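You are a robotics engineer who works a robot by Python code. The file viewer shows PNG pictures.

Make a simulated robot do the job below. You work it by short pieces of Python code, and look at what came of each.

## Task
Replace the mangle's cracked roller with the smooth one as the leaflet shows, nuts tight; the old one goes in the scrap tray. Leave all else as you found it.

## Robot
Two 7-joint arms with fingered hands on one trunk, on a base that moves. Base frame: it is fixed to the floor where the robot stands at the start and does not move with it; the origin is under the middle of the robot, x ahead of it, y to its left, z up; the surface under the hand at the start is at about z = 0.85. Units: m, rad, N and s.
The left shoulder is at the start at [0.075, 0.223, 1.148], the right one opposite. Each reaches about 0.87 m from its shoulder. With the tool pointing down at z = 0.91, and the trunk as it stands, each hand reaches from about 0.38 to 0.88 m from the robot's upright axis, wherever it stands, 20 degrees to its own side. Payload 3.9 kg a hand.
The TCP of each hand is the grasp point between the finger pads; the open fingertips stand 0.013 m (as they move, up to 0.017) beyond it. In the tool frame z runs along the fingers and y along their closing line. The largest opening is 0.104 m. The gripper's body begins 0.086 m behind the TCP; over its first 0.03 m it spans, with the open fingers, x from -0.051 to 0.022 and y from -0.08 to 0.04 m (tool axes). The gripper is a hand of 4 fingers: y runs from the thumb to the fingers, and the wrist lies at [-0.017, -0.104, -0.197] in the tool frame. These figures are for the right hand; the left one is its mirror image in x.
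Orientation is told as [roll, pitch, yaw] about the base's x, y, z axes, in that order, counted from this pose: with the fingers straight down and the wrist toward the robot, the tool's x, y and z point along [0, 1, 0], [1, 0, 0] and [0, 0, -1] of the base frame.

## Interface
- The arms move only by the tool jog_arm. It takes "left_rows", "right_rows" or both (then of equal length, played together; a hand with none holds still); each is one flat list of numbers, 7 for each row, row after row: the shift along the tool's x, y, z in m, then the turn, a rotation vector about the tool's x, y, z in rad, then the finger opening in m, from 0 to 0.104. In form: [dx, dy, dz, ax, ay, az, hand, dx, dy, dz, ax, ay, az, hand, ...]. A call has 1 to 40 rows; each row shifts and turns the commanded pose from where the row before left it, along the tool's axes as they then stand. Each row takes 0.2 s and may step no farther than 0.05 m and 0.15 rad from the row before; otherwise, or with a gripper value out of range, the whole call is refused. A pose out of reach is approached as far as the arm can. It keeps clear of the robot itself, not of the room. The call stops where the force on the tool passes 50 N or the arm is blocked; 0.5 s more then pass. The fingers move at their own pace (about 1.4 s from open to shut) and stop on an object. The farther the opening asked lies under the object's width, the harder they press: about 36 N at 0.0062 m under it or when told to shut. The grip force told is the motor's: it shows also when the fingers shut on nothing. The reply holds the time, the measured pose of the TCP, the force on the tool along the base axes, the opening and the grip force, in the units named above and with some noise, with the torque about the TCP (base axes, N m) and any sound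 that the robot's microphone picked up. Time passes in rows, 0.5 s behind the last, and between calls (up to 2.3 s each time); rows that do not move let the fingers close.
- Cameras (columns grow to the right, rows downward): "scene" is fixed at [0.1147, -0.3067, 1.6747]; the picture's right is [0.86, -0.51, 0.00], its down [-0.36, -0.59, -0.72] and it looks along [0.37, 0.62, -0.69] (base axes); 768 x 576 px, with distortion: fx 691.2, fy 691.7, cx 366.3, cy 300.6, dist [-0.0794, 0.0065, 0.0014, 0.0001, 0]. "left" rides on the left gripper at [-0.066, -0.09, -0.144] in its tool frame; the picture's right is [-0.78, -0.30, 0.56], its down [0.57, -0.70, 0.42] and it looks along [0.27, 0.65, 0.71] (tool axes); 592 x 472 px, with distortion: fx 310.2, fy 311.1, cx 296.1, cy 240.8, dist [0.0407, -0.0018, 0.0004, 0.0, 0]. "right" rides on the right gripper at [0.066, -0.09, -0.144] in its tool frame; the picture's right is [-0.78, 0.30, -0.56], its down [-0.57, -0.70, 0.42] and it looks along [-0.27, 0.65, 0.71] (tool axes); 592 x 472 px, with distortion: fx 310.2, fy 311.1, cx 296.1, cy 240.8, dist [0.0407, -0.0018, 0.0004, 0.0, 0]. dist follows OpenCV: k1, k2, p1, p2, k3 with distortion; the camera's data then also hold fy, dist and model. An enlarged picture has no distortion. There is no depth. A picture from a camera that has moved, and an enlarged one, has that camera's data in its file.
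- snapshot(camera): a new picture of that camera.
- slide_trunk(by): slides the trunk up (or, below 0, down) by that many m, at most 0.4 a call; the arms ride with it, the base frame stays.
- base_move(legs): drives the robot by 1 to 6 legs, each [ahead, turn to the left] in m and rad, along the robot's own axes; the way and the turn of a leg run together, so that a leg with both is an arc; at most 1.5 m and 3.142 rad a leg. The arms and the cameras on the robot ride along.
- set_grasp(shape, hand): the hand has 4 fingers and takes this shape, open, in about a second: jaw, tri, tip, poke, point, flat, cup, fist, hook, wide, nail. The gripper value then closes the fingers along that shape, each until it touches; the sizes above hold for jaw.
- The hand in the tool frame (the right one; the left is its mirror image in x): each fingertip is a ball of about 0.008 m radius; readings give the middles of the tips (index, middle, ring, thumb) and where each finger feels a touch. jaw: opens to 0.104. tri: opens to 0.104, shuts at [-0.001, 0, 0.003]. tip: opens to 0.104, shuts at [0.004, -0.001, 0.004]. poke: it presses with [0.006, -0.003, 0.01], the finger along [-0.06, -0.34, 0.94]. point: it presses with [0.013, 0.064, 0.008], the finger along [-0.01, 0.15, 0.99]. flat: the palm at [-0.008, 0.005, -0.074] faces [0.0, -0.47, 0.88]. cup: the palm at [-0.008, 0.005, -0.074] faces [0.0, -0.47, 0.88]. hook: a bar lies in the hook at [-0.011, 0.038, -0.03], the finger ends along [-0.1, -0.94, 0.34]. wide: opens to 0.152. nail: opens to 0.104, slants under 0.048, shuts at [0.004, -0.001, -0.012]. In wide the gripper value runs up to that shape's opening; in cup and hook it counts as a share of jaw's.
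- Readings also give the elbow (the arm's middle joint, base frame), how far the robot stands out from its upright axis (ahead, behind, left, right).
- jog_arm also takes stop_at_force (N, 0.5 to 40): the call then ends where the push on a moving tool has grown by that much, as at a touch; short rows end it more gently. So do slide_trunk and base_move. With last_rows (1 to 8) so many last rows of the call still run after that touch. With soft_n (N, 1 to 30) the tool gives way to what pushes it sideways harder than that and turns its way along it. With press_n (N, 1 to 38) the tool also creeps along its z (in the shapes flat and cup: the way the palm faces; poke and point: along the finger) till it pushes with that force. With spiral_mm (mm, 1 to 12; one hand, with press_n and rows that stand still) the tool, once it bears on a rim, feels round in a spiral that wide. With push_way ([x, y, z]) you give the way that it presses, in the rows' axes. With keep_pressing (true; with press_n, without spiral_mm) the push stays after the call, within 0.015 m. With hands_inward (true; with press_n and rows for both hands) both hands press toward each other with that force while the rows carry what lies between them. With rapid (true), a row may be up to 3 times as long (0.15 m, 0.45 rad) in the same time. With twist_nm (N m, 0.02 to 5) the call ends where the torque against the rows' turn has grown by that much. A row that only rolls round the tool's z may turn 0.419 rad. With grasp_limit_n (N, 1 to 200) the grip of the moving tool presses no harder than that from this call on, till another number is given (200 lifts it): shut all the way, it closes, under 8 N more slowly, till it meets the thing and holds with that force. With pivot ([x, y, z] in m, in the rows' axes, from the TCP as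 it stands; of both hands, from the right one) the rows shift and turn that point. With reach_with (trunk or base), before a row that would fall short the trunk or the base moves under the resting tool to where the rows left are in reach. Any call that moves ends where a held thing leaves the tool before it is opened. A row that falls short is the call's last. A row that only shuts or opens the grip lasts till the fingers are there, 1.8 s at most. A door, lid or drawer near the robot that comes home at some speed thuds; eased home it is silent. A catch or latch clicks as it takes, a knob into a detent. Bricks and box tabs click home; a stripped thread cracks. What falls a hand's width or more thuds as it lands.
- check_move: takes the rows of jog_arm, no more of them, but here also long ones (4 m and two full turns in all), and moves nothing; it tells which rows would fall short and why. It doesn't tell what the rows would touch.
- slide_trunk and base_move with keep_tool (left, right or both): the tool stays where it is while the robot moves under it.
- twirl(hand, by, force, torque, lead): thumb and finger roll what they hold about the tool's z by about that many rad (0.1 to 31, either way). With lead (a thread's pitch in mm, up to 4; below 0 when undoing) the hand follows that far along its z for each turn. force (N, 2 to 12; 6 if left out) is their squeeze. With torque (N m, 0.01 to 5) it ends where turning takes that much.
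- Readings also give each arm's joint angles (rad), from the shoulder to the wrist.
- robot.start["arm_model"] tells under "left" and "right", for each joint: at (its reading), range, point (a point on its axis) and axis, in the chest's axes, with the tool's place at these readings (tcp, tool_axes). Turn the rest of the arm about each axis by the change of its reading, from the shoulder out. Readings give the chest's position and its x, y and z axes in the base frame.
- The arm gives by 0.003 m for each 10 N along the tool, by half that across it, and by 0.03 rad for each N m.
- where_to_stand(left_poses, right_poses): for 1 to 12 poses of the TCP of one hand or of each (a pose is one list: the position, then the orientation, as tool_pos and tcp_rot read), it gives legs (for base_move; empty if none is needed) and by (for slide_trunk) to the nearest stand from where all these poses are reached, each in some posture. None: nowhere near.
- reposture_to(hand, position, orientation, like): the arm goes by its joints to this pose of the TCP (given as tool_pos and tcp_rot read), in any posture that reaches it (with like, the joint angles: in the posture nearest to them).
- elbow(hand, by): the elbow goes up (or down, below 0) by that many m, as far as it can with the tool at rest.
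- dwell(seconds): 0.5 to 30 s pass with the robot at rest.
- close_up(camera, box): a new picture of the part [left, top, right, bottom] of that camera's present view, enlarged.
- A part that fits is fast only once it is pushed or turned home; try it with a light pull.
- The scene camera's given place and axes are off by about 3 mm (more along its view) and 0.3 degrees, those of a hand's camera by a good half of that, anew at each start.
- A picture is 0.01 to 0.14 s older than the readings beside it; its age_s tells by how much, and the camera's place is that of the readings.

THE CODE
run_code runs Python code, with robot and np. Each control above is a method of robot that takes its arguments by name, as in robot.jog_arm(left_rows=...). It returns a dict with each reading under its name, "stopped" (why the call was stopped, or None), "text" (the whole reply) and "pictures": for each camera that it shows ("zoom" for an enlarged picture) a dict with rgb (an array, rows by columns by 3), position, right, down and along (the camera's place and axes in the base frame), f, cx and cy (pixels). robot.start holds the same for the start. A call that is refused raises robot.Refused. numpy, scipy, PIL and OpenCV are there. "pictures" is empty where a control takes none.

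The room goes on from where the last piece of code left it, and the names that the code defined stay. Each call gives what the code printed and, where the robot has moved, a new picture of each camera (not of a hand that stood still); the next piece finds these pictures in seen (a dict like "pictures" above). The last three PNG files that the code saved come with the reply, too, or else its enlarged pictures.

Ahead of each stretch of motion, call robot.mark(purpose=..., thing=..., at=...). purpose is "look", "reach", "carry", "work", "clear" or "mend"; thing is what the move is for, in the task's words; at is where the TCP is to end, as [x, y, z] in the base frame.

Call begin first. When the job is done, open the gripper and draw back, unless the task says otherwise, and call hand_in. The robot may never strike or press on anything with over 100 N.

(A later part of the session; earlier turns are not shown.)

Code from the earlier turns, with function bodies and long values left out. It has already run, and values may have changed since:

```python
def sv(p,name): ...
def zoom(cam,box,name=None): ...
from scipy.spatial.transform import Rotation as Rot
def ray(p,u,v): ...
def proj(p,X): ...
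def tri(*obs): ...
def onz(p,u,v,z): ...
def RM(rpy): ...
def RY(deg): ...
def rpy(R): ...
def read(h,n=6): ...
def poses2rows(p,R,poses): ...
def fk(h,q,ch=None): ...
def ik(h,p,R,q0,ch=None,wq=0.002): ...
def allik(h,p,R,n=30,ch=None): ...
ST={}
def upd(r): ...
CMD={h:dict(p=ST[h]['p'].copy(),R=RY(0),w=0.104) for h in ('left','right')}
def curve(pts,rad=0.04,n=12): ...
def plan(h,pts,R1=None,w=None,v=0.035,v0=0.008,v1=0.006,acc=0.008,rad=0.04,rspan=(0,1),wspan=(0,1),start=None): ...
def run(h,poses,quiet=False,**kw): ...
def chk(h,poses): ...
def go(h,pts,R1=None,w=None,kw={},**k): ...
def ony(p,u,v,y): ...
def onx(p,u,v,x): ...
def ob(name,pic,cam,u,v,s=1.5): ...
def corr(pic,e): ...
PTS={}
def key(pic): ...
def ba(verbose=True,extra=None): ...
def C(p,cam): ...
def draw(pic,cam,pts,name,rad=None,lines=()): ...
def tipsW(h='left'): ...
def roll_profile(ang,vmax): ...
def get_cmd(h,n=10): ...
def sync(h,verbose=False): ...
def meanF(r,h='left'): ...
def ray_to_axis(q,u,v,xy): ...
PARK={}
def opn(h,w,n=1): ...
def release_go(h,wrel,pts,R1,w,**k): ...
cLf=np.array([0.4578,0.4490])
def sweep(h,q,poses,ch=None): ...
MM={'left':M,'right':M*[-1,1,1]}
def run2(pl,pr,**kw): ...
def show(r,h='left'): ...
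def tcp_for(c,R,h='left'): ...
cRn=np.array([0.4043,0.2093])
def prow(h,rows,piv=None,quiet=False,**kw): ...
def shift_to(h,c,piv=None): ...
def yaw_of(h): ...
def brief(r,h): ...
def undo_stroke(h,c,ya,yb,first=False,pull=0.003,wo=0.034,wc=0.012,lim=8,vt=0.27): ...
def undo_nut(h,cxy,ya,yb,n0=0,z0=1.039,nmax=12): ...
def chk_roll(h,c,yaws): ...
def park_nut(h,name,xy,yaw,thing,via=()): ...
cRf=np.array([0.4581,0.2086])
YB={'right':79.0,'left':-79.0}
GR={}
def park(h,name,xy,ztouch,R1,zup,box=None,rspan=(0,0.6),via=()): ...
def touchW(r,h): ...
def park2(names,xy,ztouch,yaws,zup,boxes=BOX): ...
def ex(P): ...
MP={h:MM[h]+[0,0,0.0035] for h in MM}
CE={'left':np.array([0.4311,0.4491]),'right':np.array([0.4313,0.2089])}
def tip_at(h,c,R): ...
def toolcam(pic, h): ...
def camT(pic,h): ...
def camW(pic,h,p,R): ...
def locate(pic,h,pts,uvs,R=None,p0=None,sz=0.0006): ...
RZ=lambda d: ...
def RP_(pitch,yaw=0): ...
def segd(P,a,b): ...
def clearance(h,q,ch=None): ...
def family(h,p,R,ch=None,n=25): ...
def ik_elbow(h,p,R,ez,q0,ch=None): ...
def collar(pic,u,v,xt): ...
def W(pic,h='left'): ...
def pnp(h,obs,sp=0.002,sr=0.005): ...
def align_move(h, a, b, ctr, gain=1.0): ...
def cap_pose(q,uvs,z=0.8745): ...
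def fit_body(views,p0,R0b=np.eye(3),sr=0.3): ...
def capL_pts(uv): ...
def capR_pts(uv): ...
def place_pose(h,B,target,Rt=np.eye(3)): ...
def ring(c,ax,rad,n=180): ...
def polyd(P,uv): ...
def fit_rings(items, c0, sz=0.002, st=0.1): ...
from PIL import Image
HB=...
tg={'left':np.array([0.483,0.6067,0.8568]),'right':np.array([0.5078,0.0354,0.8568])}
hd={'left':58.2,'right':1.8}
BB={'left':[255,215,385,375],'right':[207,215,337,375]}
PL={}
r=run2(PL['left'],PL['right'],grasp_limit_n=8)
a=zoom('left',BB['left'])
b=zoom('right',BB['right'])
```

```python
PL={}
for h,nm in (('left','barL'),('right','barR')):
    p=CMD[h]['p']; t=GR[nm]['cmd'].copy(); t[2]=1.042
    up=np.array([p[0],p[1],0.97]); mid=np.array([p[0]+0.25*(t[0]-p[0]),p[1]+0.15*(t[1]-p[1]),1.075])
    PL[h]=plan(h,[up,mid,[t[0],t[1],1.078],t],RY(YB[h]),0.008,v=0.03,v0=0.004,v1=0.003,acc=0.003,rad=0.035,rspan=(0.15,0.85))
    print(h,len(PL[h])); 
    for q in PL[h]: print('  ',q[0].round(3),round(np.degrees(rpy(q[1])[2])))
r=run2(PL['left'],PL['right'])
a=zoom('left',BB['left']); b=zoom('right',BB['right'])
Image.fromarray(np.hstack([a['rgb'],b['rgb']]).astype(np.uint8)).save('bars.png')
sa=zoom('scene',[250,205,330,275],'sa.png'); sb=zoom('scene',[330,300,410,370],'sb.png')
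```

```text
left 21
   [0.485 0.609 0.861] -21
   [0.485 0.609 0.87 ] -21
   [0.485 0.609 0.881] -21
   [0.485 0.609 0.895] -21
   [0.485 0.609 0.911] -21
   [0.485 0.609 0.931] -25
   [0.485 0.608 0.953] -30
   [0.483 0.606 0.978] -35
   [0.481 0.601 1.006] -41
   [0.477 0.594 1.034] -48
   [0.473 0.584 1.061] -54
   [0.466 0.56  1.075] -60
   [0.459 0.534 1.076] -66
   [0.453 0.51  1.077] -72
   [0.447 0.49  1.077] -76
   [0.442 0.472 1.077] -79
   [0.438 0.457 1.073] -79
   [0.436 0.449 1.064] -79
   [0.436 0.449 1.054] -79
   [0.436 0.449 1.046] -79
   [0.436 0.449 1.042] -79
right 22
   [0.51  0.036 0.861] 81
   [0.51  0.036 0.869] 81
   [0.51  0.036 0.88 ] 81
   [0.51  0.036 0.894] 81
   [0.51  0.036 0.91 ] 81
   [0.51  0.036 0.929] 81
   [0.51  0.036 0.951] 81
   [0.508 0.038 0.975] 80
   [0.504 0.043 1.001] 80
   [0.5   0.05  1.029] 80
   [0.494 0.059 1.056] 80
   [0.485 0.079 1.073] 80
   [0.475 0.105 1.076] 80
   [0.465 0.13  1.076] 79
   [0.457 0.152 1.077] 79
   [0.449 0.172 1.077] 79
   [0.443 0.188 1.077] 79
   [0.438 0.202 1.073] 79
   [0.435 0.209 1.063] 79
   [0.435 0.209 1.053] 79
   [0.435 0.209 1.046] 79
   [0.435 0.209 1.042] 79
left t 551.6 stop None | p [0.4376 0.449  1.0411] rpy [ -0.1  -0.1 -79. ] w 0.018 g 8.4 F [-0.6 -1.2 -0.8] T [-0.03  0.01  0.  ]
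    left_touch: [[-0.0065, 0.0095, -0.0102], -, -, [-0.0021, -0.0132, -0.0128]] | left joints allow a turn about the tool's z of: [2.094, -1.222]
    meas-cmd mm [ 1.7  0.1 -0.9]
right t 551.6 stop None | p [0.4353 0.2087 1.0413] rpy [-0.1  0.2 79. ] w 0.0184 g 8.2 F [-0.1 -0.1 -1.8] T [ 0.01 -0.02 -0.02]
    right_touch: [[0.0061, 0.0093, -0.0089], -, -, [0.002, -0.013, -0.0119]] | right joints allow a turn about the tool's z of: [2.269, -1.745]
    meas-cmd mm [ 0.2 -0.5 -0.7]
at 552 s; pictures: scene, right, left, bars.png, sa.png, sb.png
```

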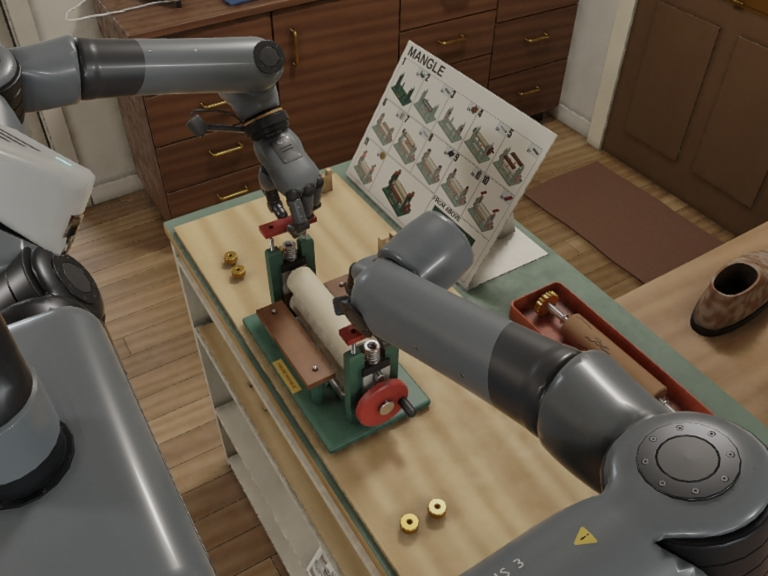

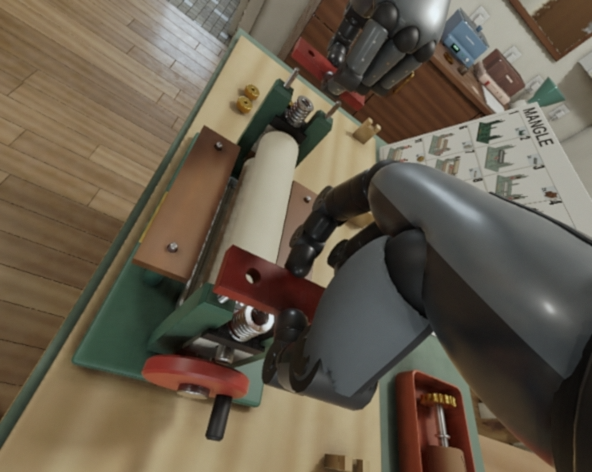

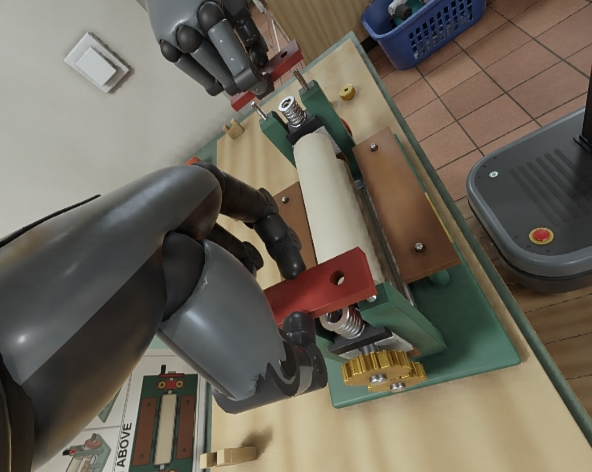

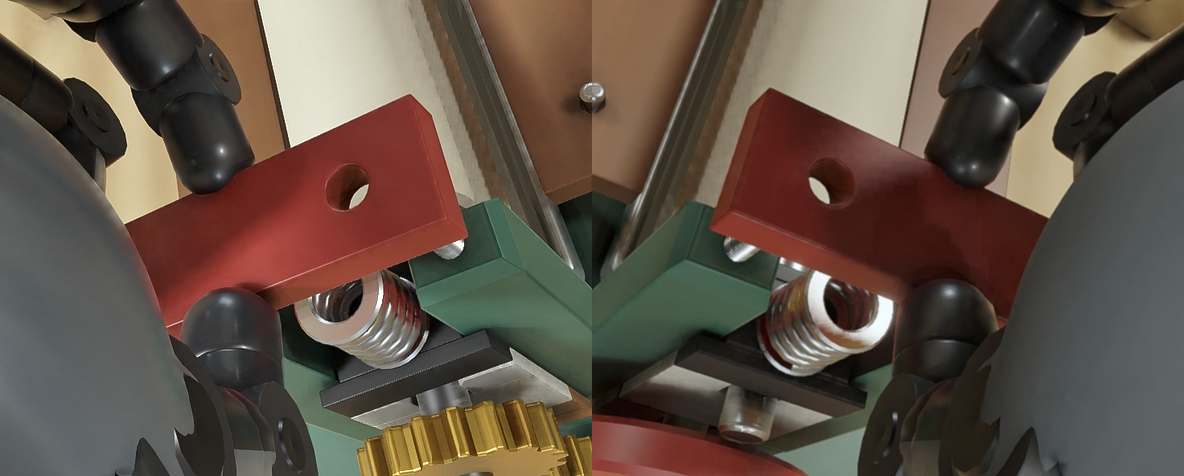

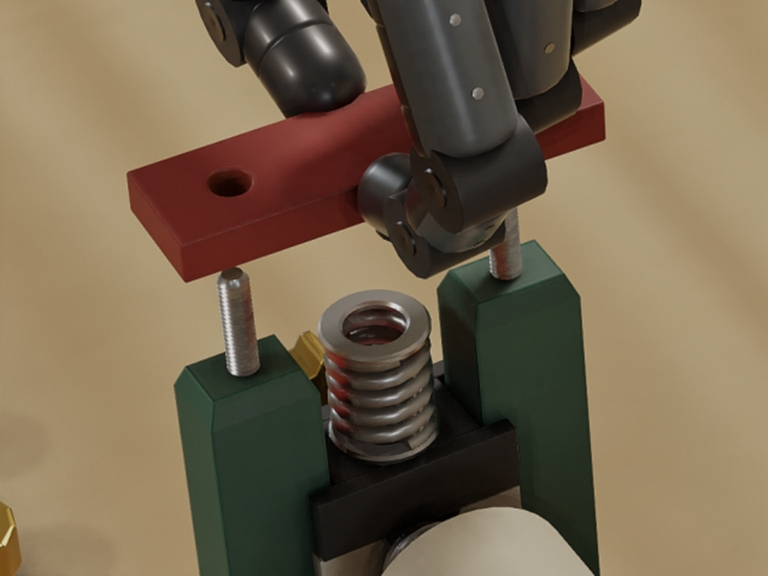

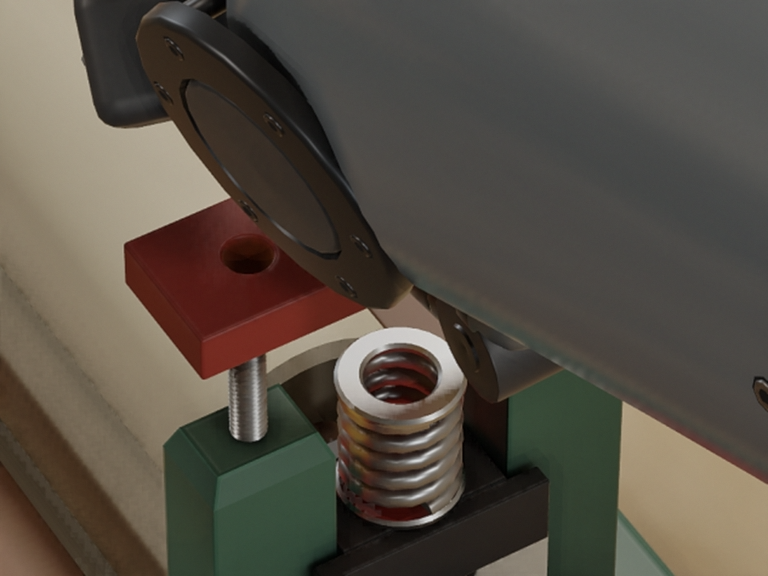

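```python
xr=zoom('right',[272,28,382,128],'xr.png'); xl=zoom('left',[220,32,330,132],'xl.png')
inL,inR=a,b
print(PTS)
```

```text
{'bLin': array([0.3891, 0.4373, 1.023 ]), 'bLon': array([0.389 , 0.462 , 1.0229]), 'bRin': array([0.3895, 0.2206, 1.0231]), 'bRon': array([0.3899, 0.1968, 1.0231]), 'nLf': array([0.458 , 0.4492, 1.04  ]), 'nLn': array([0.4043, 0.449 , 1.0401]), 'nRf': array([0.4582, 0.2089, 1.0401]), 'nRn': array([0.4043, 0.209 , 1.04  ]), 'pinLf': array([0.489 , 0.3945, 0.9497]), 'r1': array([0.6148, 0.15  , 0.894 ]), 'r2': array([0.639 , 0.1497, 0.8933]), 'r3': array([ 0.6166, -0.0897,  0.8904]), 'r3b': array([ 0.6122, -0.0965,  0.8595]), 'r4': array([ 0.6418, -0.0906,  0.8889]), 'shaftend': array([ 0.6294, -0.1122,  0.8899]), 'brdLi': array([0.3948, 0.4135, 0.9451]), 'brdLn': array([0.3509, 0.4138, 0.9443]), 'pinLn': array([0.3731, 0.3942, 0.9505]), 'pinRn': array([0.373 , 0.2638, 0.951 ]), 'capRin': array([0.4101, 0.2235, 0.9926]), 'sRf': array([0.4583, 0.2089, 1.0374]), 'sRn': array([0.4044, 0.2091, 1.0373]), 'spR': array([0.4313, 0.2089, 1.0142]), 'pegL': array([0.4311, 0.4491, 1.0002]), 'pegR': array([0.433 , 0.2111, 0.9987]), 'sLf': array([0.4581, 0.4492, 1.0373]), 'sLn': array([0.4043, 0.4491, 1.0373]), 'spL': array([0.4311, 0.4498, 1.0138])}
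at 552 s; pictures: xr.png, xl.png
```

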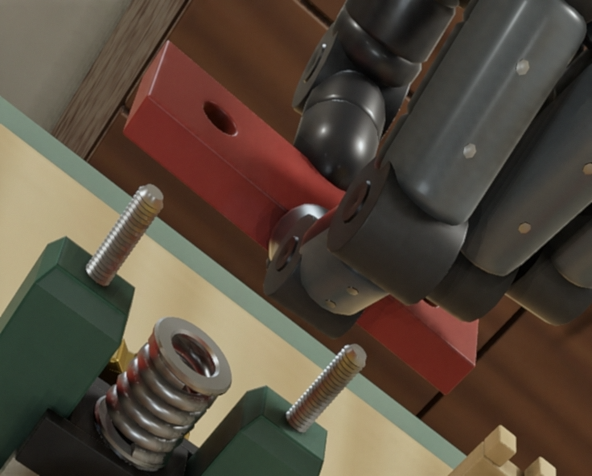

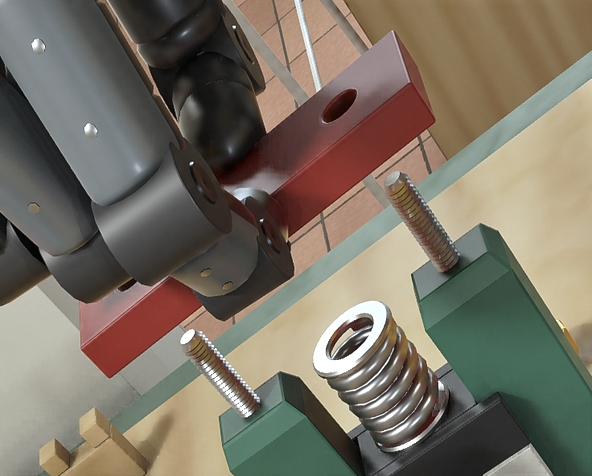

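```python
zb=1.0145
sLn,sLf,sRn,sRf=[PTS[k] for k in ('sLn','sLf','sRn','sRf')]
base=lambda s:np.array([s[0],s[1],zb])
pR,RR=pnp('right',[(xr,sLn,(150,193)),(xr,sLf,(355,354)),(xr,base(sLn),(101,273)),(xr,base(sLf),(299,420)),(inR,base(sRn),(147,247))])
pL,RL=pnp('left',[(xl,sRn,(395,180)),(xl,sRf,(190,339)),(xl,base(sRn),(445,260)),(xl,base(sRf),(247,406)),(inL,base(sLn),(450,245))])
print(proj(C(sa,'scene'),[sLn,base(sLn),base(sLf)]),proj(C(sb,'scene'),[base(sRn)]))
hl,hw,th=0.042,0.012,0.008
def P(x,y,z): return [x*hl,y*hw,-z*th]
HN=[-0.027,0,0]
vL=[(C(sa,'scene'),[(HN,(230,182)),(P(-1,1,0),(128,173)),(P(-1,-1,0),(183,246)),(P(-1,-1,1),(187,282)),(P(-1,1,1),(130,206)),(P(1,-1,0),(604,102)),(P(1,-1,1),(605,139))]),
    (camW(xr,'right',pR,RR),[(HN,(220,118)),(P(-1,1,0),(168,41)),(P(-1,-1,0),(151,95)),(P(-1,-1,1),(124,131)),(P(1,-1,0),(475,363)),(P(1,-1,1),(447,396))]),
    (camW(inL,'left',pL,RL),[(HN,(347,187)),(P(-1,-1,0),(410,94)),(P(-1,1,0),(445,220)),(P(-1,1,1),(466,237))])]
BL=fit_body(vL,np.array([0.431,0.449,1.054])); BL2=fit_body(vL[:2],np.array([0.431,0.449,1.054]))
vR=[(C(sb,'scene'),[(HN,(248,254)),(P(-1,1,0),(125,243)),(P(-1,-1,0),(202,342)),(P(-1,-1,1),(203,379)),(P(-1,1,1),(126,279))]),
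    (camW(xl,'left',pL,RL),[(HN,(339,106)),(P(-1,-1,0),(394,31)),(P(-1,1,0),(410,82)),(P(-1,1,1),(436,120)),(P(1,1,0),(81,347)),(P(1,1,1),(109,378))]),
    (camW(inR,'right',pR,RR),[(HN,(240,181)),(P(-1,1,0),(178,89)),(P(-1,-1,0),(139,213)),(P(-1,-1,1),(120,230))])]
BR=fit_body(vR,np.array([0.431,0.209,1.054])); BR2=fit_body(vR[:2],np.array([0.431,0.209,1.054]))
for B,s1,s2 in ((BL,sLn,sLf),(BL2,sLn,sLf),(BR,sRn,sRf),(BR2,sRn,sRf)):
    print('hole bottoms - stud tops mm',((B[0]+B[1]@np.array([-0.027,0,-th])-s1)*1000).round(1),((B[0]+B[1]@np.array([0.027,0,-th])-s2)*1000).round(1))
```

```text
pnp d mm [-1.1 -1.1  1.6] deg [-0.14  0.07 -0.27] res [ 4.1 -1.2  3.  -3.6 -3.3  3.3 -3.8  2.  -0.4 -0.3]
pnp d mm [0.3 1.8 1. ] deg [0.22 0.15 0.12] res [-3.6 -1.5 -2.4 -2.8  2.8  2.9  3.4  1.8  0.1 -0.2]
[[233.8045 273.7795]
 [245.8643 371.2223]
 [507.0228 275.6597]] [[247.9501 431.959 ]]
body [0.4338 0.451  1.0552] deg [ 1.3  0.8 -0.2] sd [0.1 0.2 0.2] [0.6 0.2 0.3] res [ 1.1  0.7 -0.9 -0.7  0.2  0.1 -0.  -0.4  0.4  0.7  1.2  0.7  1.4 -0.7  0.3  0.1 -0.3 -1.9 -1.5  0.1  0.7 -0.5 -0.1  1.9  0.5 -2.2 -0.   1.5 -0.7  0.3  1.4
 -0.3  0.8 -0.7]
body [0.4339 0.4517 1.0547] deg [ 0.7  0.8 -0.1] sd [0.1 0.4 0.3] [0.6 0.3 0.4] res [ 0.8  0.5 -1.2 -0.5 -0.1 -0.5 -0.2 -0.9  0.1  1.   0.5  0.3  0.8 -0.9  0.1  0.7 -0.6 -1.  -1.3  0.4  0.9 -0.1 -0.6  1.9  0.  -2.2]
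body [0.4319 0.2085 1.0543] deg [0.  0.3 0.1] sd [0.1 0.3 0.2] [0.6 0.2 0.3] res [ 0.6  1.4 -1.1  0.4  0.3  1.   0.2  0.7 -0.9  0.7 -0.6  0.6 -1.4 -1.5 -0.1  1.  -1.9 -0.5 -0.6  2.2 -1.5 -0.2  0.1  0.4  0.3 -1.9 -0.4 -0.6 -0.5 -1.4]
body [0.4318 0.2084 1.0543] deg [ 0.1  0.4 -0.2] sd [0.1 0.3 0.2] [0.6 0.3 0.4] res [ 0.3  1.3 -1.4 -0.1 -0.4  0.8 -0.5  0.4 -1.2  0.2 -0.5  0.6 -1.1 -1.4 -0.1  1.1 -2.  -0.4 -0.4  2.  -1.3 -0.4]
hole bottoms - stud tops mm [ 2.4  2.2 10.3] [2.6 1.8 9.5]
hole bottoms - stud tops mm [2.5 2.7 9.9] [2.7 2.5 9. ]
hole bottoms - stud tops mm [ 0.5 -0.6  9.1] [ 0.5 -0.4  8.8]
hole bottoms - stud tops mm [ 0.4 -0.5  9.1] [ 0.5 -0.5  8.7]
at 552 s; pictures: none, as the robot has not moved
```

```python
PL={}
for h,d in (('left',[-0.0025,-0.002,-0.0075]),('right',[-0.0005,0.0005,-0.007])):
    PL[h]=plan(h,[CMD[h]['p']+np.array(d)],None,0.008,v=0.004,v0=0.002,v1=0.002,acc=0.002)
r=run2(PL['left'],PL['right'])
inL=zoom('left',BB['left']); inR=zoom('right',BB['right'])
sa=zoom('scene',[250,205,330,275]); sb=zoom('scene',[330,300,410,370])
xr=zoom('right',[272,22,382,122]); xl=zoom('left',[220,26,330,126])
def hs(ps,name): Image.fromarray(np.hstack([p['rgb'] for p in ps]).astype(np.uint8)).save(name)
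hs([inL,inR],'bars.png'); hs([sa,sb],'sab.png'); hs([xr,xl],'x.png')
```

```text
left t 552.4 stop None | p [0.4327 0.447  1.0332] rpy [ -0.1  -0.1 -79. ] w 0.018 g 8.0 F [ 0.1  0.  -1.5] T [ 0.03 -0.03 -0.01]
    left_touch: [[-0.006, 0.0102, -0.0107], -, -, [-0.002, -0.0126, -0.0131]] | left joints allow a turn about the tool's z of: [2.094, -1.222]
    meas-cmd mm [-0.7  0.1 -1.3]
right t 552.4 stop None | p [0.4351 0.2092 1.035 ] rpy [-0.1  0.2 79. ] w 0.0184 g 7.8 F [ 0.1  0.1 -0.3] T [-0.03  0.    0.  ]
    right_touch: [[0.0063, 0.0101, -0.0096], -, -, [0.0017, -0.0129, -0.0112]] | right joints allow a turn about the tool's z of: [2.269, -1.745]
    meas-cmd mm [ 0.5 -0.5 -0. ]
at 552 s; pictures: scene, right, left, bars.png, sab.png, x.png
```

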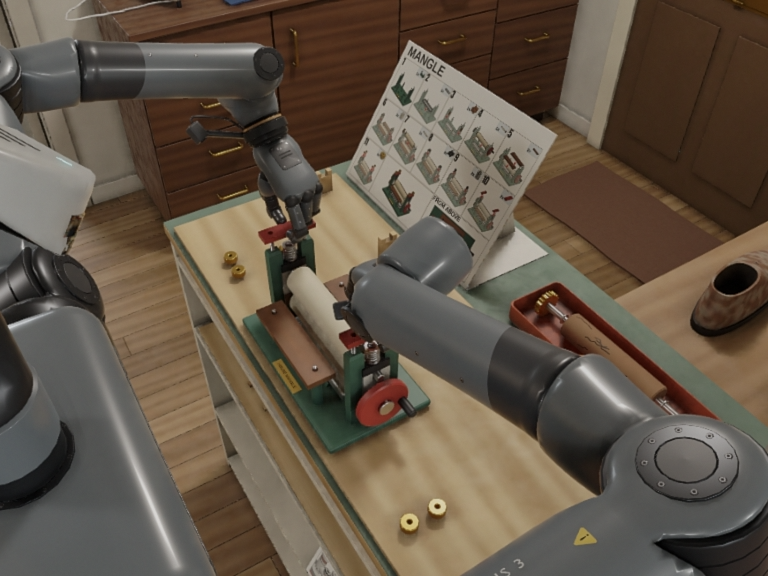

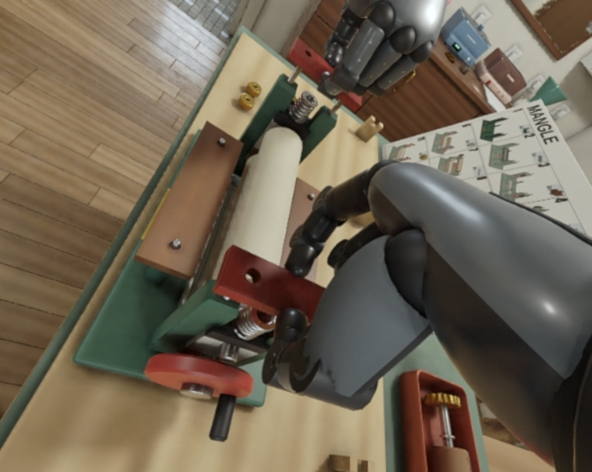

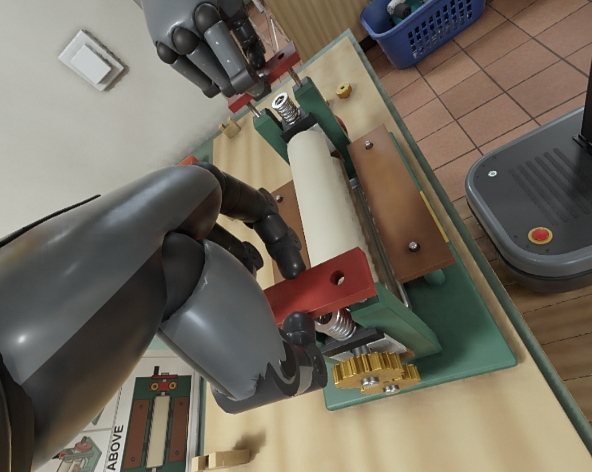

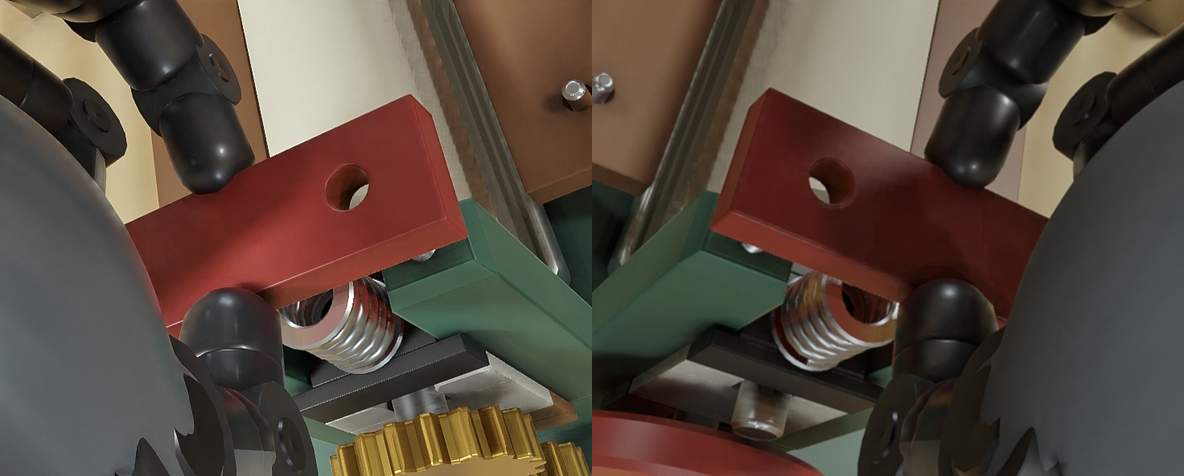

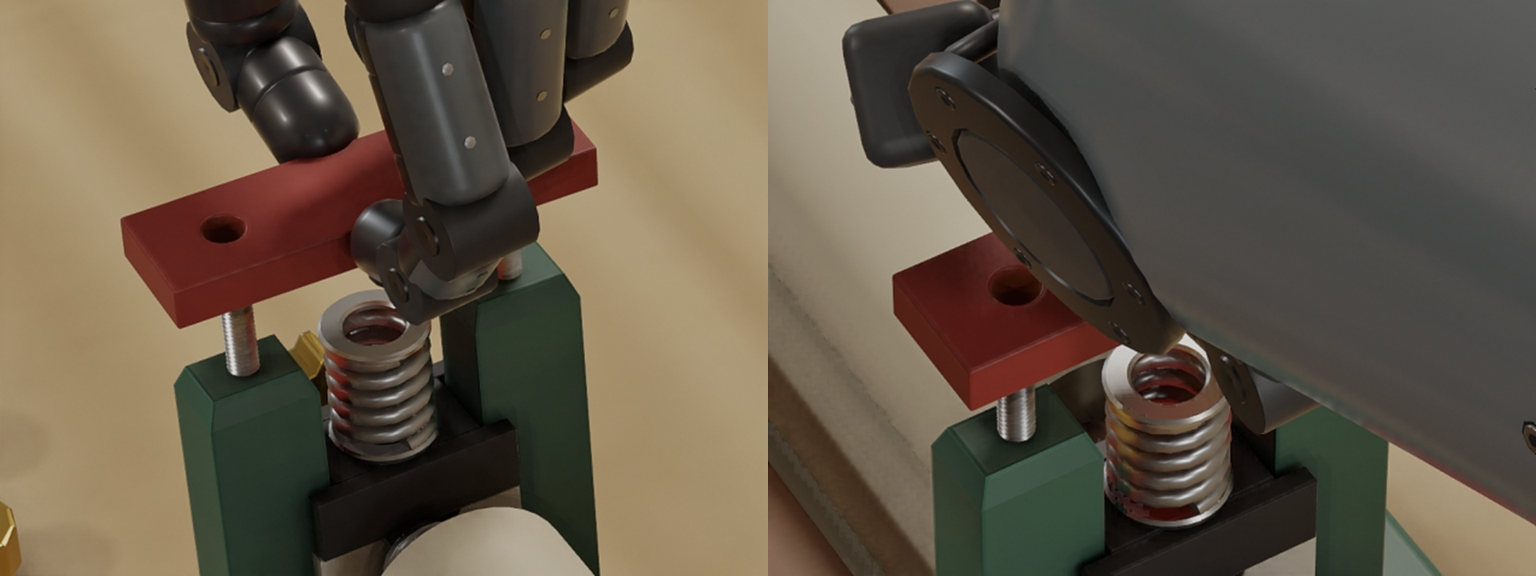

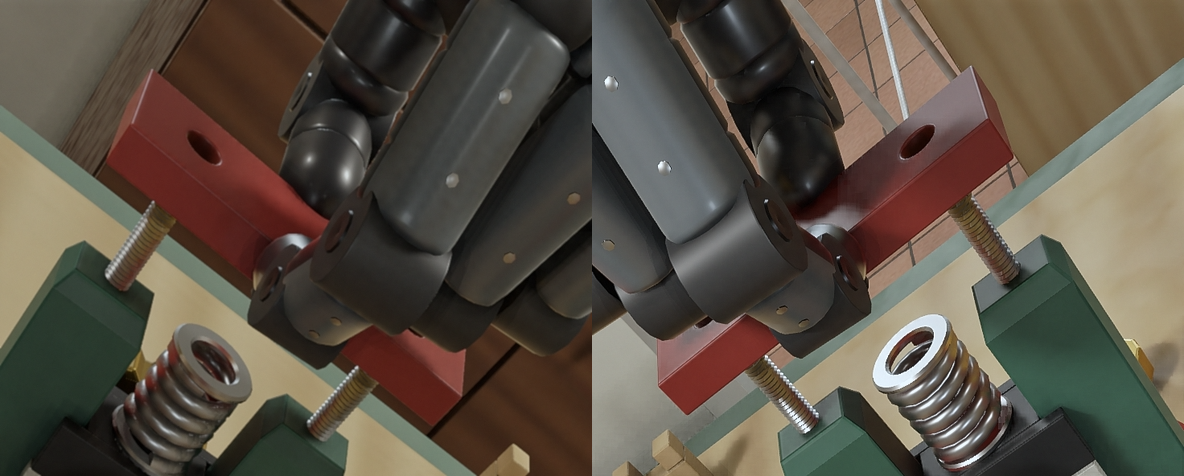

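```python
for z in (1.045,1.046,1.047,1.048):
    print(z,onz(C(sa,'scene'),223,229,z)-sLn,onz(C(sb,'scene'),1015-768,286,z)-sRn)
pR,RR=pnp('right',[(xr,base(sLn)+[0,0,0.0015],(120,279)),(xr,base(sLf)+[0,0,0.0015],(319,429))])
pL,RL=pnp('left',[(xl,base(sRn)+[0,0,0.0015],(1006-592,274)),(xl,base(sRf)+[0,0,0.0015],(806-592,421))])
print(tri((C(sa,'scene'),223,229),(camW(xr,'right',pR,RR),204,148))[0]-sLn, tri((C(sb,'scene'),247,286),(camW(xl,'left',pL,RL),917-592,142))[0]-sRn)
print(onx(camW(xr,'right',pR,RR),204,148,0.4043), ony(camW(xr,'right',pR,RR),204,148,0.4491)-sLn, ony(camW(xl,'left',pL,RL),917-592,142,0.2089)-sRn)
```

```text
1.045 [0.0003 0.0035 0.0077] [0.0015 0.002  0.0077]
1.046 [-0.0001  0.0023  0.0087] [0.001  0.0011 0.0087]
1.047 [-0.0006  0.0011  0.0097] [0.0006 0.0003 0.0097]
1.048 [-0.001  -0.0001  0.0107] [ 0.0001 -0.0005  0.0107]
pnp d mm [-0.1 -0.5  0.6] deg [ 0.05  0.01 -0.01] res [-0.3 -0.2  0.3  0.3]
pnp d mm [-0.3  1.  -0.5] deg [0.05 0.15 0.08] res [-0.1 -0.7  0.1  0.8]
[-0.0007  0.001   0.0098] [-0.0001 -0.0005  0.0106]
[0.4043 0.4556 1.0446] [-0.001   0.      0.0101] [-0.0004 -0.0002  0.0107]
at 552 s; pictures: none, as the robot has not moved
```

```python
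PL={}
for h,d in (('left',[0.0006,-0.0005,-0.0005]),('right',[0,0.0001,-0.0005])):
    p1=CMD[h]['p']+np.array(d); p2=p1.copy(); p2[2]=1.0095
    zs=np.r_[p1[2]-np.array([0.002,0.004,0.006,0.009,0.013,0.017,0.020]),1.012,1.0107,1.0095]
    PL[h]=[(p1,CMD[h]['R'].copy(),0.008)]+[(np.array([p1[0],p1[1],z]),CMD[h]['R'].copy(),0.008) for z in zs]
r=run2(PL['left'],PL['right'],stop_at_force=2.5)
inL=zoom('left',BB['left']); inR=zoom('right',BB['right'])
sa=zoom('scene',[250,205,330,275]); sb=zoom('scene',[330,300,410,370])
hs([inL,inR],'bars.png'); hs([sa,sb],'sab.png'); print(CMD['left']['p'],CMD['right']['p'])
```

```text
left t 555.5 stop stopped in row 11 (right hand): the force on the tool changed by as much as was asked; the commanded pose now lies on the row's line, as far along as the tool got | p [0.4332 0.4478 1.0108] rpy [ -0.1  -0.1 -79. ] w 0.018 g 8.0 F [-0.9  0.4 -1.3] T [ 0.   -0.03  0.  ]
    left_touch: [[-0.0059, 0.0102, -0.0111], -, -, [-0.002, -0.0137, -0.0134]] | left joints allow a turn about the tool's z of: [2.094, -1.222]
    meas-cmd mm [-1.1  1.5  0.2]
right t 555.5 stop stopped in row 11 (right hand): the force on the tool changed by as much as was asked; the commanded pose now lies on the row's line, as far along as the tool got | p [0.435  0.2094 1.0102] rpy [-0.1  0.2 79. ] w 0.0185 g 7.6 F [-0.1  0.2 -0.6] T [-0.02  0.    0.01]
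    right_touch: [[0.0057, 0.0098, -0.0093], -, -, [0.0023, -0.013, -0.0116]] | right joints allow a turn about the tool's z of: [2.443, -1.745]
    meas-cmd mm [ 0.2 -0.3 -0.7]
[0.4343 0.4463 1.0106] [0.4348 0.2097 1.0109]
at 556 s; pictures: scene, right, left, bars.png, sab.png
```

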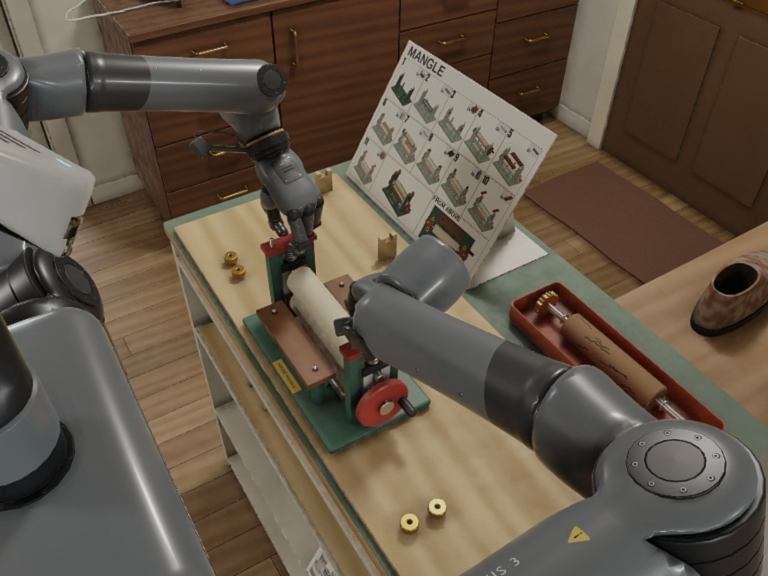

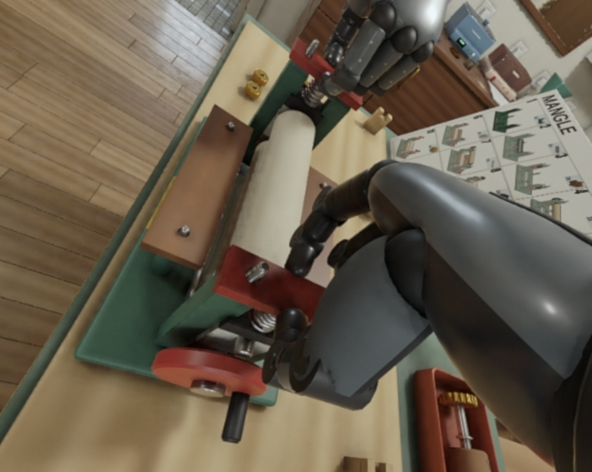

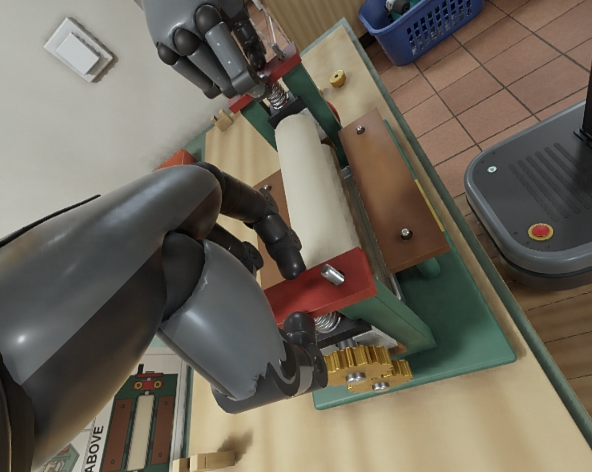

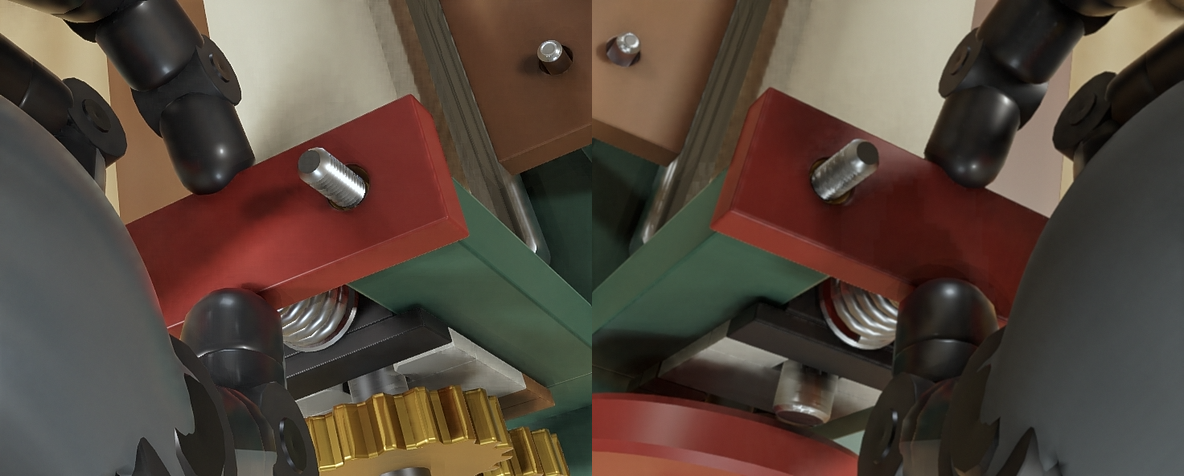

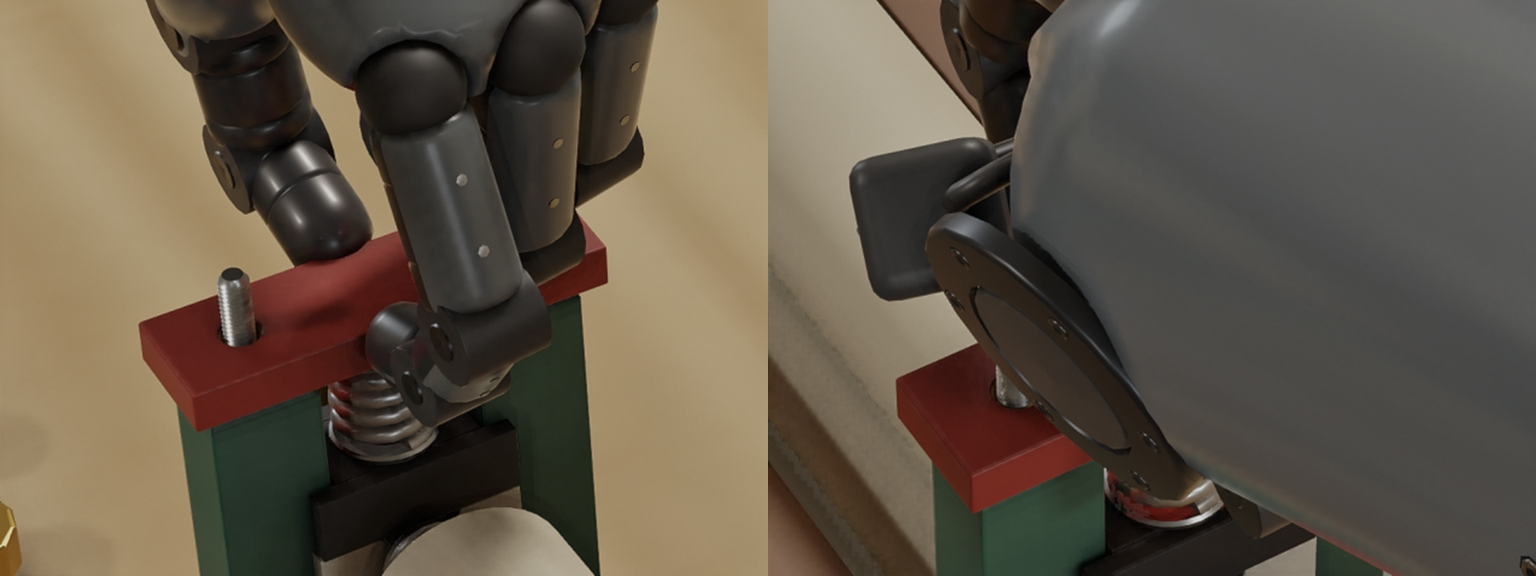

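```python
def seq(h,items):
    ps=[(tcp_for(c,RY(a),h),RY(a),0.02) for c,a in items]
    t=robot.check_move(**{h+'_rows':poses2rows(CMD[h]['p'],CMD[h]['R'],ps)})['text']
    return t.split('\nleft finger')[0].split('\nright finger')[0]
nLf=PARK['nLf']['cmd']+PARK['nLf']['R']@MM['left']; nLn=PARK['nLn']['cmd']+PARK['nLn']['R']@MM['left']
nRf=PARK['nRf']['cmd']+PARK['nRf']['R']@MM['right']; nRn=PARK['nRn']['cmd']+PARK['nRn']['R']@MM['right']
print(nLf,nLn,nRf,nRn, cLf,cRn,cRf)
up=lambda c,z:[c[0],c[1],z]
for yp in (0,-15,-30,-45):
    print('pick yaw',yp,seq('left',[(up(CE['left'],1.085),-79),(up(nLf,1.0),yp),(nLf,yp),(up(nLn,1.0),yp),(nLn,yp)]))
for y0,y1 in ((90,-90),(45,-135),(0,-180),(-10,-190)):
    for s in (sLf,sLn):
        ys=np.linspace(y0,y1,5)
        print(y0,y1,s[0].round(3),seq('left',[(up(CE['left'],1.085),-79),(up(nLf,1.0),-15),(nLf,-15),(up(nLf,1.085),-15),(up(s,1.085),y0)]+[(up(s,1.04),y) for y in list(ys)+list(ys[::-1])]))
```

```text
[0.3906 0.6325 0.8753] [0.3887 0.59   0.8751] [0.423  0.0338 0.8752] [0.381  0.0337 0.8751] [0.4579 0.4489] [0.4043 0.2085] [0.4583 0.2084]
pick yaw 0 every row is in reach
pick yaw -15 every row is in reach
pick yaw -30 every row is in reach
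pick yaw -45 every row is in reach
90 -90 0.458 every row is in reach
90 -90 0.404 every row is in reach
45 -135 0.458 every row is in reach
45 -135 0.404 every row is in reach
0 -180 0.458 every row is in reach
0 -180 0.404 every row is in reach
-10 -190 0.458 every row is in reach
-10 -190 0.404 every row is in reach
at 556 s; pictures: scene
```

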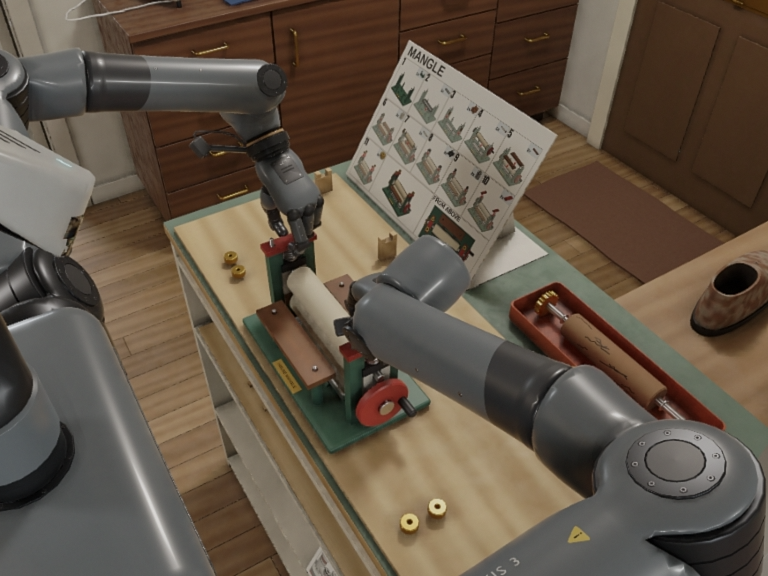

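```python
am=robot.start['arm_model']
for h in ('left','right'):
    print(h, am[h].keys() if hasattr(am[h],'keys') else type(am[h]))
print(am['left'])
print(ST['left']['q'],ST['right']['q'],ST['chest'])
print([k for k in r.keys()])
print(r.get('left_elbow'),r.get('right_elbow'))
```

```text
left dict_keys(['at', 'range', 'point', 'axis', 'slides', 'tcp', 'tool_axes'])
right dict_keys(['at', 'range', 'point', 'axis', 'slides', 'tcp', 'tool_axes'])
{'at': [0.24382, 1.53484, 0.72326, 1.90852, 1.60832, -1.88688, 0.38048], 'range': [[-1.15192, 2.96706], [-0.40143, 2.56563], [-2.56563, 2.56563], [0.03491, 2.51327], [-2.86234, 2.86234], [-2.00713, 2.00713], [-3.00197, 3.00197]], 'point': [[0.0698, 0.1534, 0.0001], [0.0748, 0.2227, 0.0007], [0.0817, 0.3091, -0.0016], [0.115, 0.5101, 0.0174], [0.1793, 0.4994, 0.1097], [0.3175, 0.4747, 0.3041], [0.3506, 0.4747, 0.2602]], 'axis': [[0.0, -0.9553, -0.2957], [0.9704, -0.0714, 0.2308], [-0.0796, -0.9965, 0.0264], [0.8132, -0.0802, -0.5764], [-0.5176, 0.3532, -0.7794], [-0.2965, -0.9284, -0.2239], [-0.6019, -0.0003, 0.7985]], 'slides': [False, False, False, False, False, False, False], 'tcp': [0.422, 0.4579, 0.1076], 'tool_axes': [[-0.0001, 1.0, 0.0003], [1.0, 0.0001, 0.0002], [0.0002, 0.0003, -1.0]]}
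[ 0.508  1.895 -0.742  1.731  2.538 -1.203 -1.525] [ 1.703  0.496 -1.609  1.869  1.356 -0.621  0.49 ] [-0.0002 -0.      1.2379]
['stopped', 'text', 'time', 'left_tool_pos', 'left_tcp_rot', 'left_wrist_force', 'left_wrist_torque', 'left_gripper_width', 'left_grasp_force', 'left_shape', 'left_fingertips', 'left_touch', 'left_joint angles', 'left_elbow', 'right_tool_pos', 'right_tcp_rot', 'right_wrist_force', 'right_wrist_torque', 'right_gripper_width', 'right_grasp_force', 'right_shape', 'right_fingertips', 'right_touch', 'right_joint angles', 'right_elbow', "left joints allow a turn about the tool's z of", "right joints allow a turn about the tool's z of", 'trunk travel left (down, up)', 'robot x, y, heading', 'stands out', 'chest position', 'chest axes', 'stopped in row 11 (right hand)', 'pictures']
[0.1037, 0.4992, 1.3255] [0.3751, -0.2305, 1.3035]
at 556 s; pictures: none, as the robot has not moved
```

```python
def fk(h,q):
    m=am[h]; R=np.eye(3); t=np.zeros(3); pts=[];axs=[]
    for i in range(7):
        a=R@np.array(m['axis'][i]); a/=np.linalg.norm(a); p=R@np.array(m['point'][i])+t
        pts.append(p); axs.append(a)
        Q=Rot.from_rotvec(a*(q[i]-m['at'][i])).as_matrix()
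        R=Q@R; t=Q@(t-p)+p
    P=R@np.array(m['tcp'])+t; Rt=R@np.array(m['tool_axes']).T
    return P+ST['chest'],Rt,np.array(pts)+ST['chest'],np.array(axs)
def ikstep(h,q,P,R):
    lo,hi=np.array(am[h]['range']).T; q=q.copy()
    for it in range(12):
        p,Rc,pts,ax=fk(h,q); e=np.r_[P-p,0.2*Rot.from_matrix(R@Rc.T).as_rotvec()]
        J=np.vstack([np.cross(ax,p-pts).T,0.2*ax.T]); m=np.minimum(q-lo,hi-q); w=np.clip(m/0.4,0.02,1)
        Wm=np.diag(w); dq=Wm@J.T@np.linalg.solve(J@Wm@J.T+1e-6*np.eye(6),e); q=np.clip(q+dq,lo,hi)
    return q,np.linalg.norm(e)
def simseq(h,items,q=None,verbose=True):
    q=ST[h]['q'].copy() if q is None else q; c0=CMD[h]['p']+CMD[h]['R']@MM[h]; y0=yaw_of(h); out=[]
    for c,y in items:
        n=int(max(2,abs(y-y0)/5,np.linalg.norm(np.array(c)-c0)/0.02)); tr=0; mx=0
        for f in np.linspace(0,1,n+1)[1:]:
            R=RY(y0+(y-y0)*f); q2,e=ikstep(h,q,tcp_for(c0+(np.array(c)-c0)*f,R,h),R); tr+=np.abs(q2-q).sum(); mx=max(mx,np.abs(q2-q).max()); q=q2
        c0=np.array(c,float); y0=y; pts=fk(h,q)[2]
        if verbose: print('  ',np.round(c,3),round(y),'q',q.round(2),'err %.4f travel %.2f max %.2f'%(e,tr,mx),'elbow',pts[3].round(2),'wrist',pts[5].round(2))
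    return q
print(fk('left',ST['left']['q'])[0],fk('right',ST['right']['q'])[0])
for y0,y1 in ((90,-90),(0,-180)):
    print(y0,y1); ys=np.linspace(y0,y1,5)
    simseq('left',[(up(CE['left'],1.085),-79),(up(nLf,1.0),-15),(nLf,-15),(up(nLf,1.085),-15),(up(sLf,1.085),y0)]+[(up(sLf,1.04),y) for y in list(ys)+[y0]])
```

```text
[0.4335 0.4463 1.0104] [0.4347 0.2093 1.0107]
90 -90
   [0.431 0.449 1.085] -79 q [ 0.58  1.98 -0.67  1.71  2.59 -1.33 -1.46] err 0.0000 travel 0.49 max 0.05 elbow [0.09 0.49 1.35] wrist [0.43 0.55 1.28]
   [0.391 0.632 1.   ] -15 q [ 0.51  2.13 -1.13  1.55  2.85 -0.7  -1.17] err 0.0000 travel 2.08 max 0.06 elbow [0.07 0.48 1.37] wrist [0.3  0.68 1.2 ]
   [0.391 0.632 0.875] -15 q [ 0.05  1.84 -0.78  1.4   2.86 -0.57 -1.31] err 0.0001 travel 3.43 max 0.87 elbow [0.09 0.51 1.3 ] wrist [0.3  0.68 1.07]
   [0.391 0.632 1.085] -15 q [ 0.57  2.25 -1.07  1.57  2.79 -0.85 -1.04] err 0.0000 travel 4.42 max 1.00 elbow [0.05 0.46 1.4 ] wrist [0.3  0.68 1.28]
   [0.458 0.449 1.085] 90 q [-0.26  2.56  0.    2.2   1.7  -1.19  2.3 ] err 0.0000 travel 10.49 max 0.51 elbow [0.14 0.39 1.47] wrist [0.44 0.35 1.28]
   [0.458 0.449 1.04 ] 90 q [-0.42  2.56  0.05  2.19  1.61 -1.12  2.4 ] err 0.0000 travel 0.48 max 0.08 elbow [0.16 0.39 1.45] wrist [0.44 0.35 1.24]
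   [0.458 0.449 1.04 ] 45 q [-0.07  2.55 -0.49  2.36  1.03 -0.56  2.01] err 0.0000 travel 2.58 max 0.07 elbow [0.11 0.4  1.47] wrist [0.37 0.39 1.24]
   [0.458 0.449 1.04 ] 0 q [ 0.02  2.49 -0.77  2.18  0.56  0.11  1.63] err 0.0000 travel 2.15 max 0.08 elbow [0.09 0.41 1.46] wrist [0.35 0.47 1.24]
   [0.458 0.449 1.04 ] -45 q [-0.27  2.37 -0.55  1.78  0.28  0.76  1.26] err 0.0000 travel 2.35 max 0.08 elbow [0.12 0.44 1.42] wrist [0.4  0.54 1.24]
   [0.458 0.449 1.04 ] -90 q [-0.88  2.41 -0.    1.34  0.1   1.34  0.82] err 0.0000 travel 2.92 max 0.08 elbow [0.19 0.44 1.39] wrist [0.48 0.55 1.24]
   [0.458 0.449 1.04 ] 90 q [-0.42  2.57  0.05  2.19  1.61 -1.11  2.4 ] err 0.0000 travel 10.08 max 0.09 elbow [0.16 0.39 1.46] wrist [0.44 0.35 1.24]
0 -180
   [0.431 0.449 1.085] -79 q [ 0.58  1.98 -0.67  1.71  2.59 -1.33 -1.46] err 0.0000 travel 0.49 max 0.05 elbow [0.09 0.49 1.35] wrist [0.43 0.55 1.28]
   [0.391 0.632 1.   ] -15 q [ 0.51  2.13 -1.13  1.55  2.85 -0.7  -1.17] err 0.0000 travel 2.08 max 0.06 elbow [0.07 0.48 1.37] wrist [0.3  0.68 1.2 ]
   [0.391 0.632 0.875] -15 q [ 0.05  1.84 -0.78  1.4   2.86 -0.57 -1.31] err 0.0001 travel 3.43 max 0.87 elbow [0.09 0.51 1.3 ] wrist [0.3  0.68 1.07]
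   [0.391 0.632 1.085] -15 q [ 0.57  2.25 -1.07  1.57  2.79 -0.85 -1.04] err 0.0000 travel 4.42 max 1.00 elbow [0.05 0.46 1.4 ] wrist [0.3  0.68 1.28]
   [0.458 0.449 1.085] 0 q [ 0.15  2.57 -0.54  2.21  2.36 -0.26  0.05] err 0.0000 travel 4.04 max 0.33 elbow [0.07 0.39 1.47] wrist [0.35 0.47 1.28]
   [0.458 0.449 1.04 ] 0 q [-0.06  2.57 -0.48  2.22  2.28 -0.09  0.12] err 0.0001 travel 0.60 max 0.11 elbow [0.11 0.39 1.47] wrist [0.35 0.47 1.24]
   [0.458 0.449 1.04 ] -45 q [ 0.45  2.08 -0.72  1.88  2.57 -0.8  -1.03] err 0.0000 travel 3.72 max 0.29 elbow [0.08 0.48 1.37] wrist [0.4  0.54 1.24]
   [0.458 0.449 1.04 ] -90 q [ 0.59  1.72 -0.63  1.58  2.39 -1.47 -1.54] err 0.0000 travel 2.25 max 0.08 elbow [0.14 0.5  1.29] wrist [0.48 0.55 1.24]
   [0.458 0.449 1.04 ] -135 q [ 0.82  1.47 -0.72  1.47  2.15 -1.96 -2.04] err 0.0000 travel 1.91 max 0.07 elbow [0.19 0.49 1.25] wrist [0.55 0.51 1.24]
   [0.458 0.449 1.04 ] -180 q [ 1.3   1.5  -1.36  1.63  2.   -2.01 -2.71] err 0.0000 travel 2.19 max 0.11 elbow [0.22 0.47 1.3 ] wrist [0.56 0.43 1.24]
   [0.458 0.449 1.04 ] 0 q [ 0.47  2.3  -0.92  2.29  1.51 -0.31  0.61] err 0.0000 travel 9.69 max 0.27 elbow [0.05 0.45 1.41] wrist [0.35 0.47 1.24]
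at 556 s; pictures: none, as the robot has not moved
```

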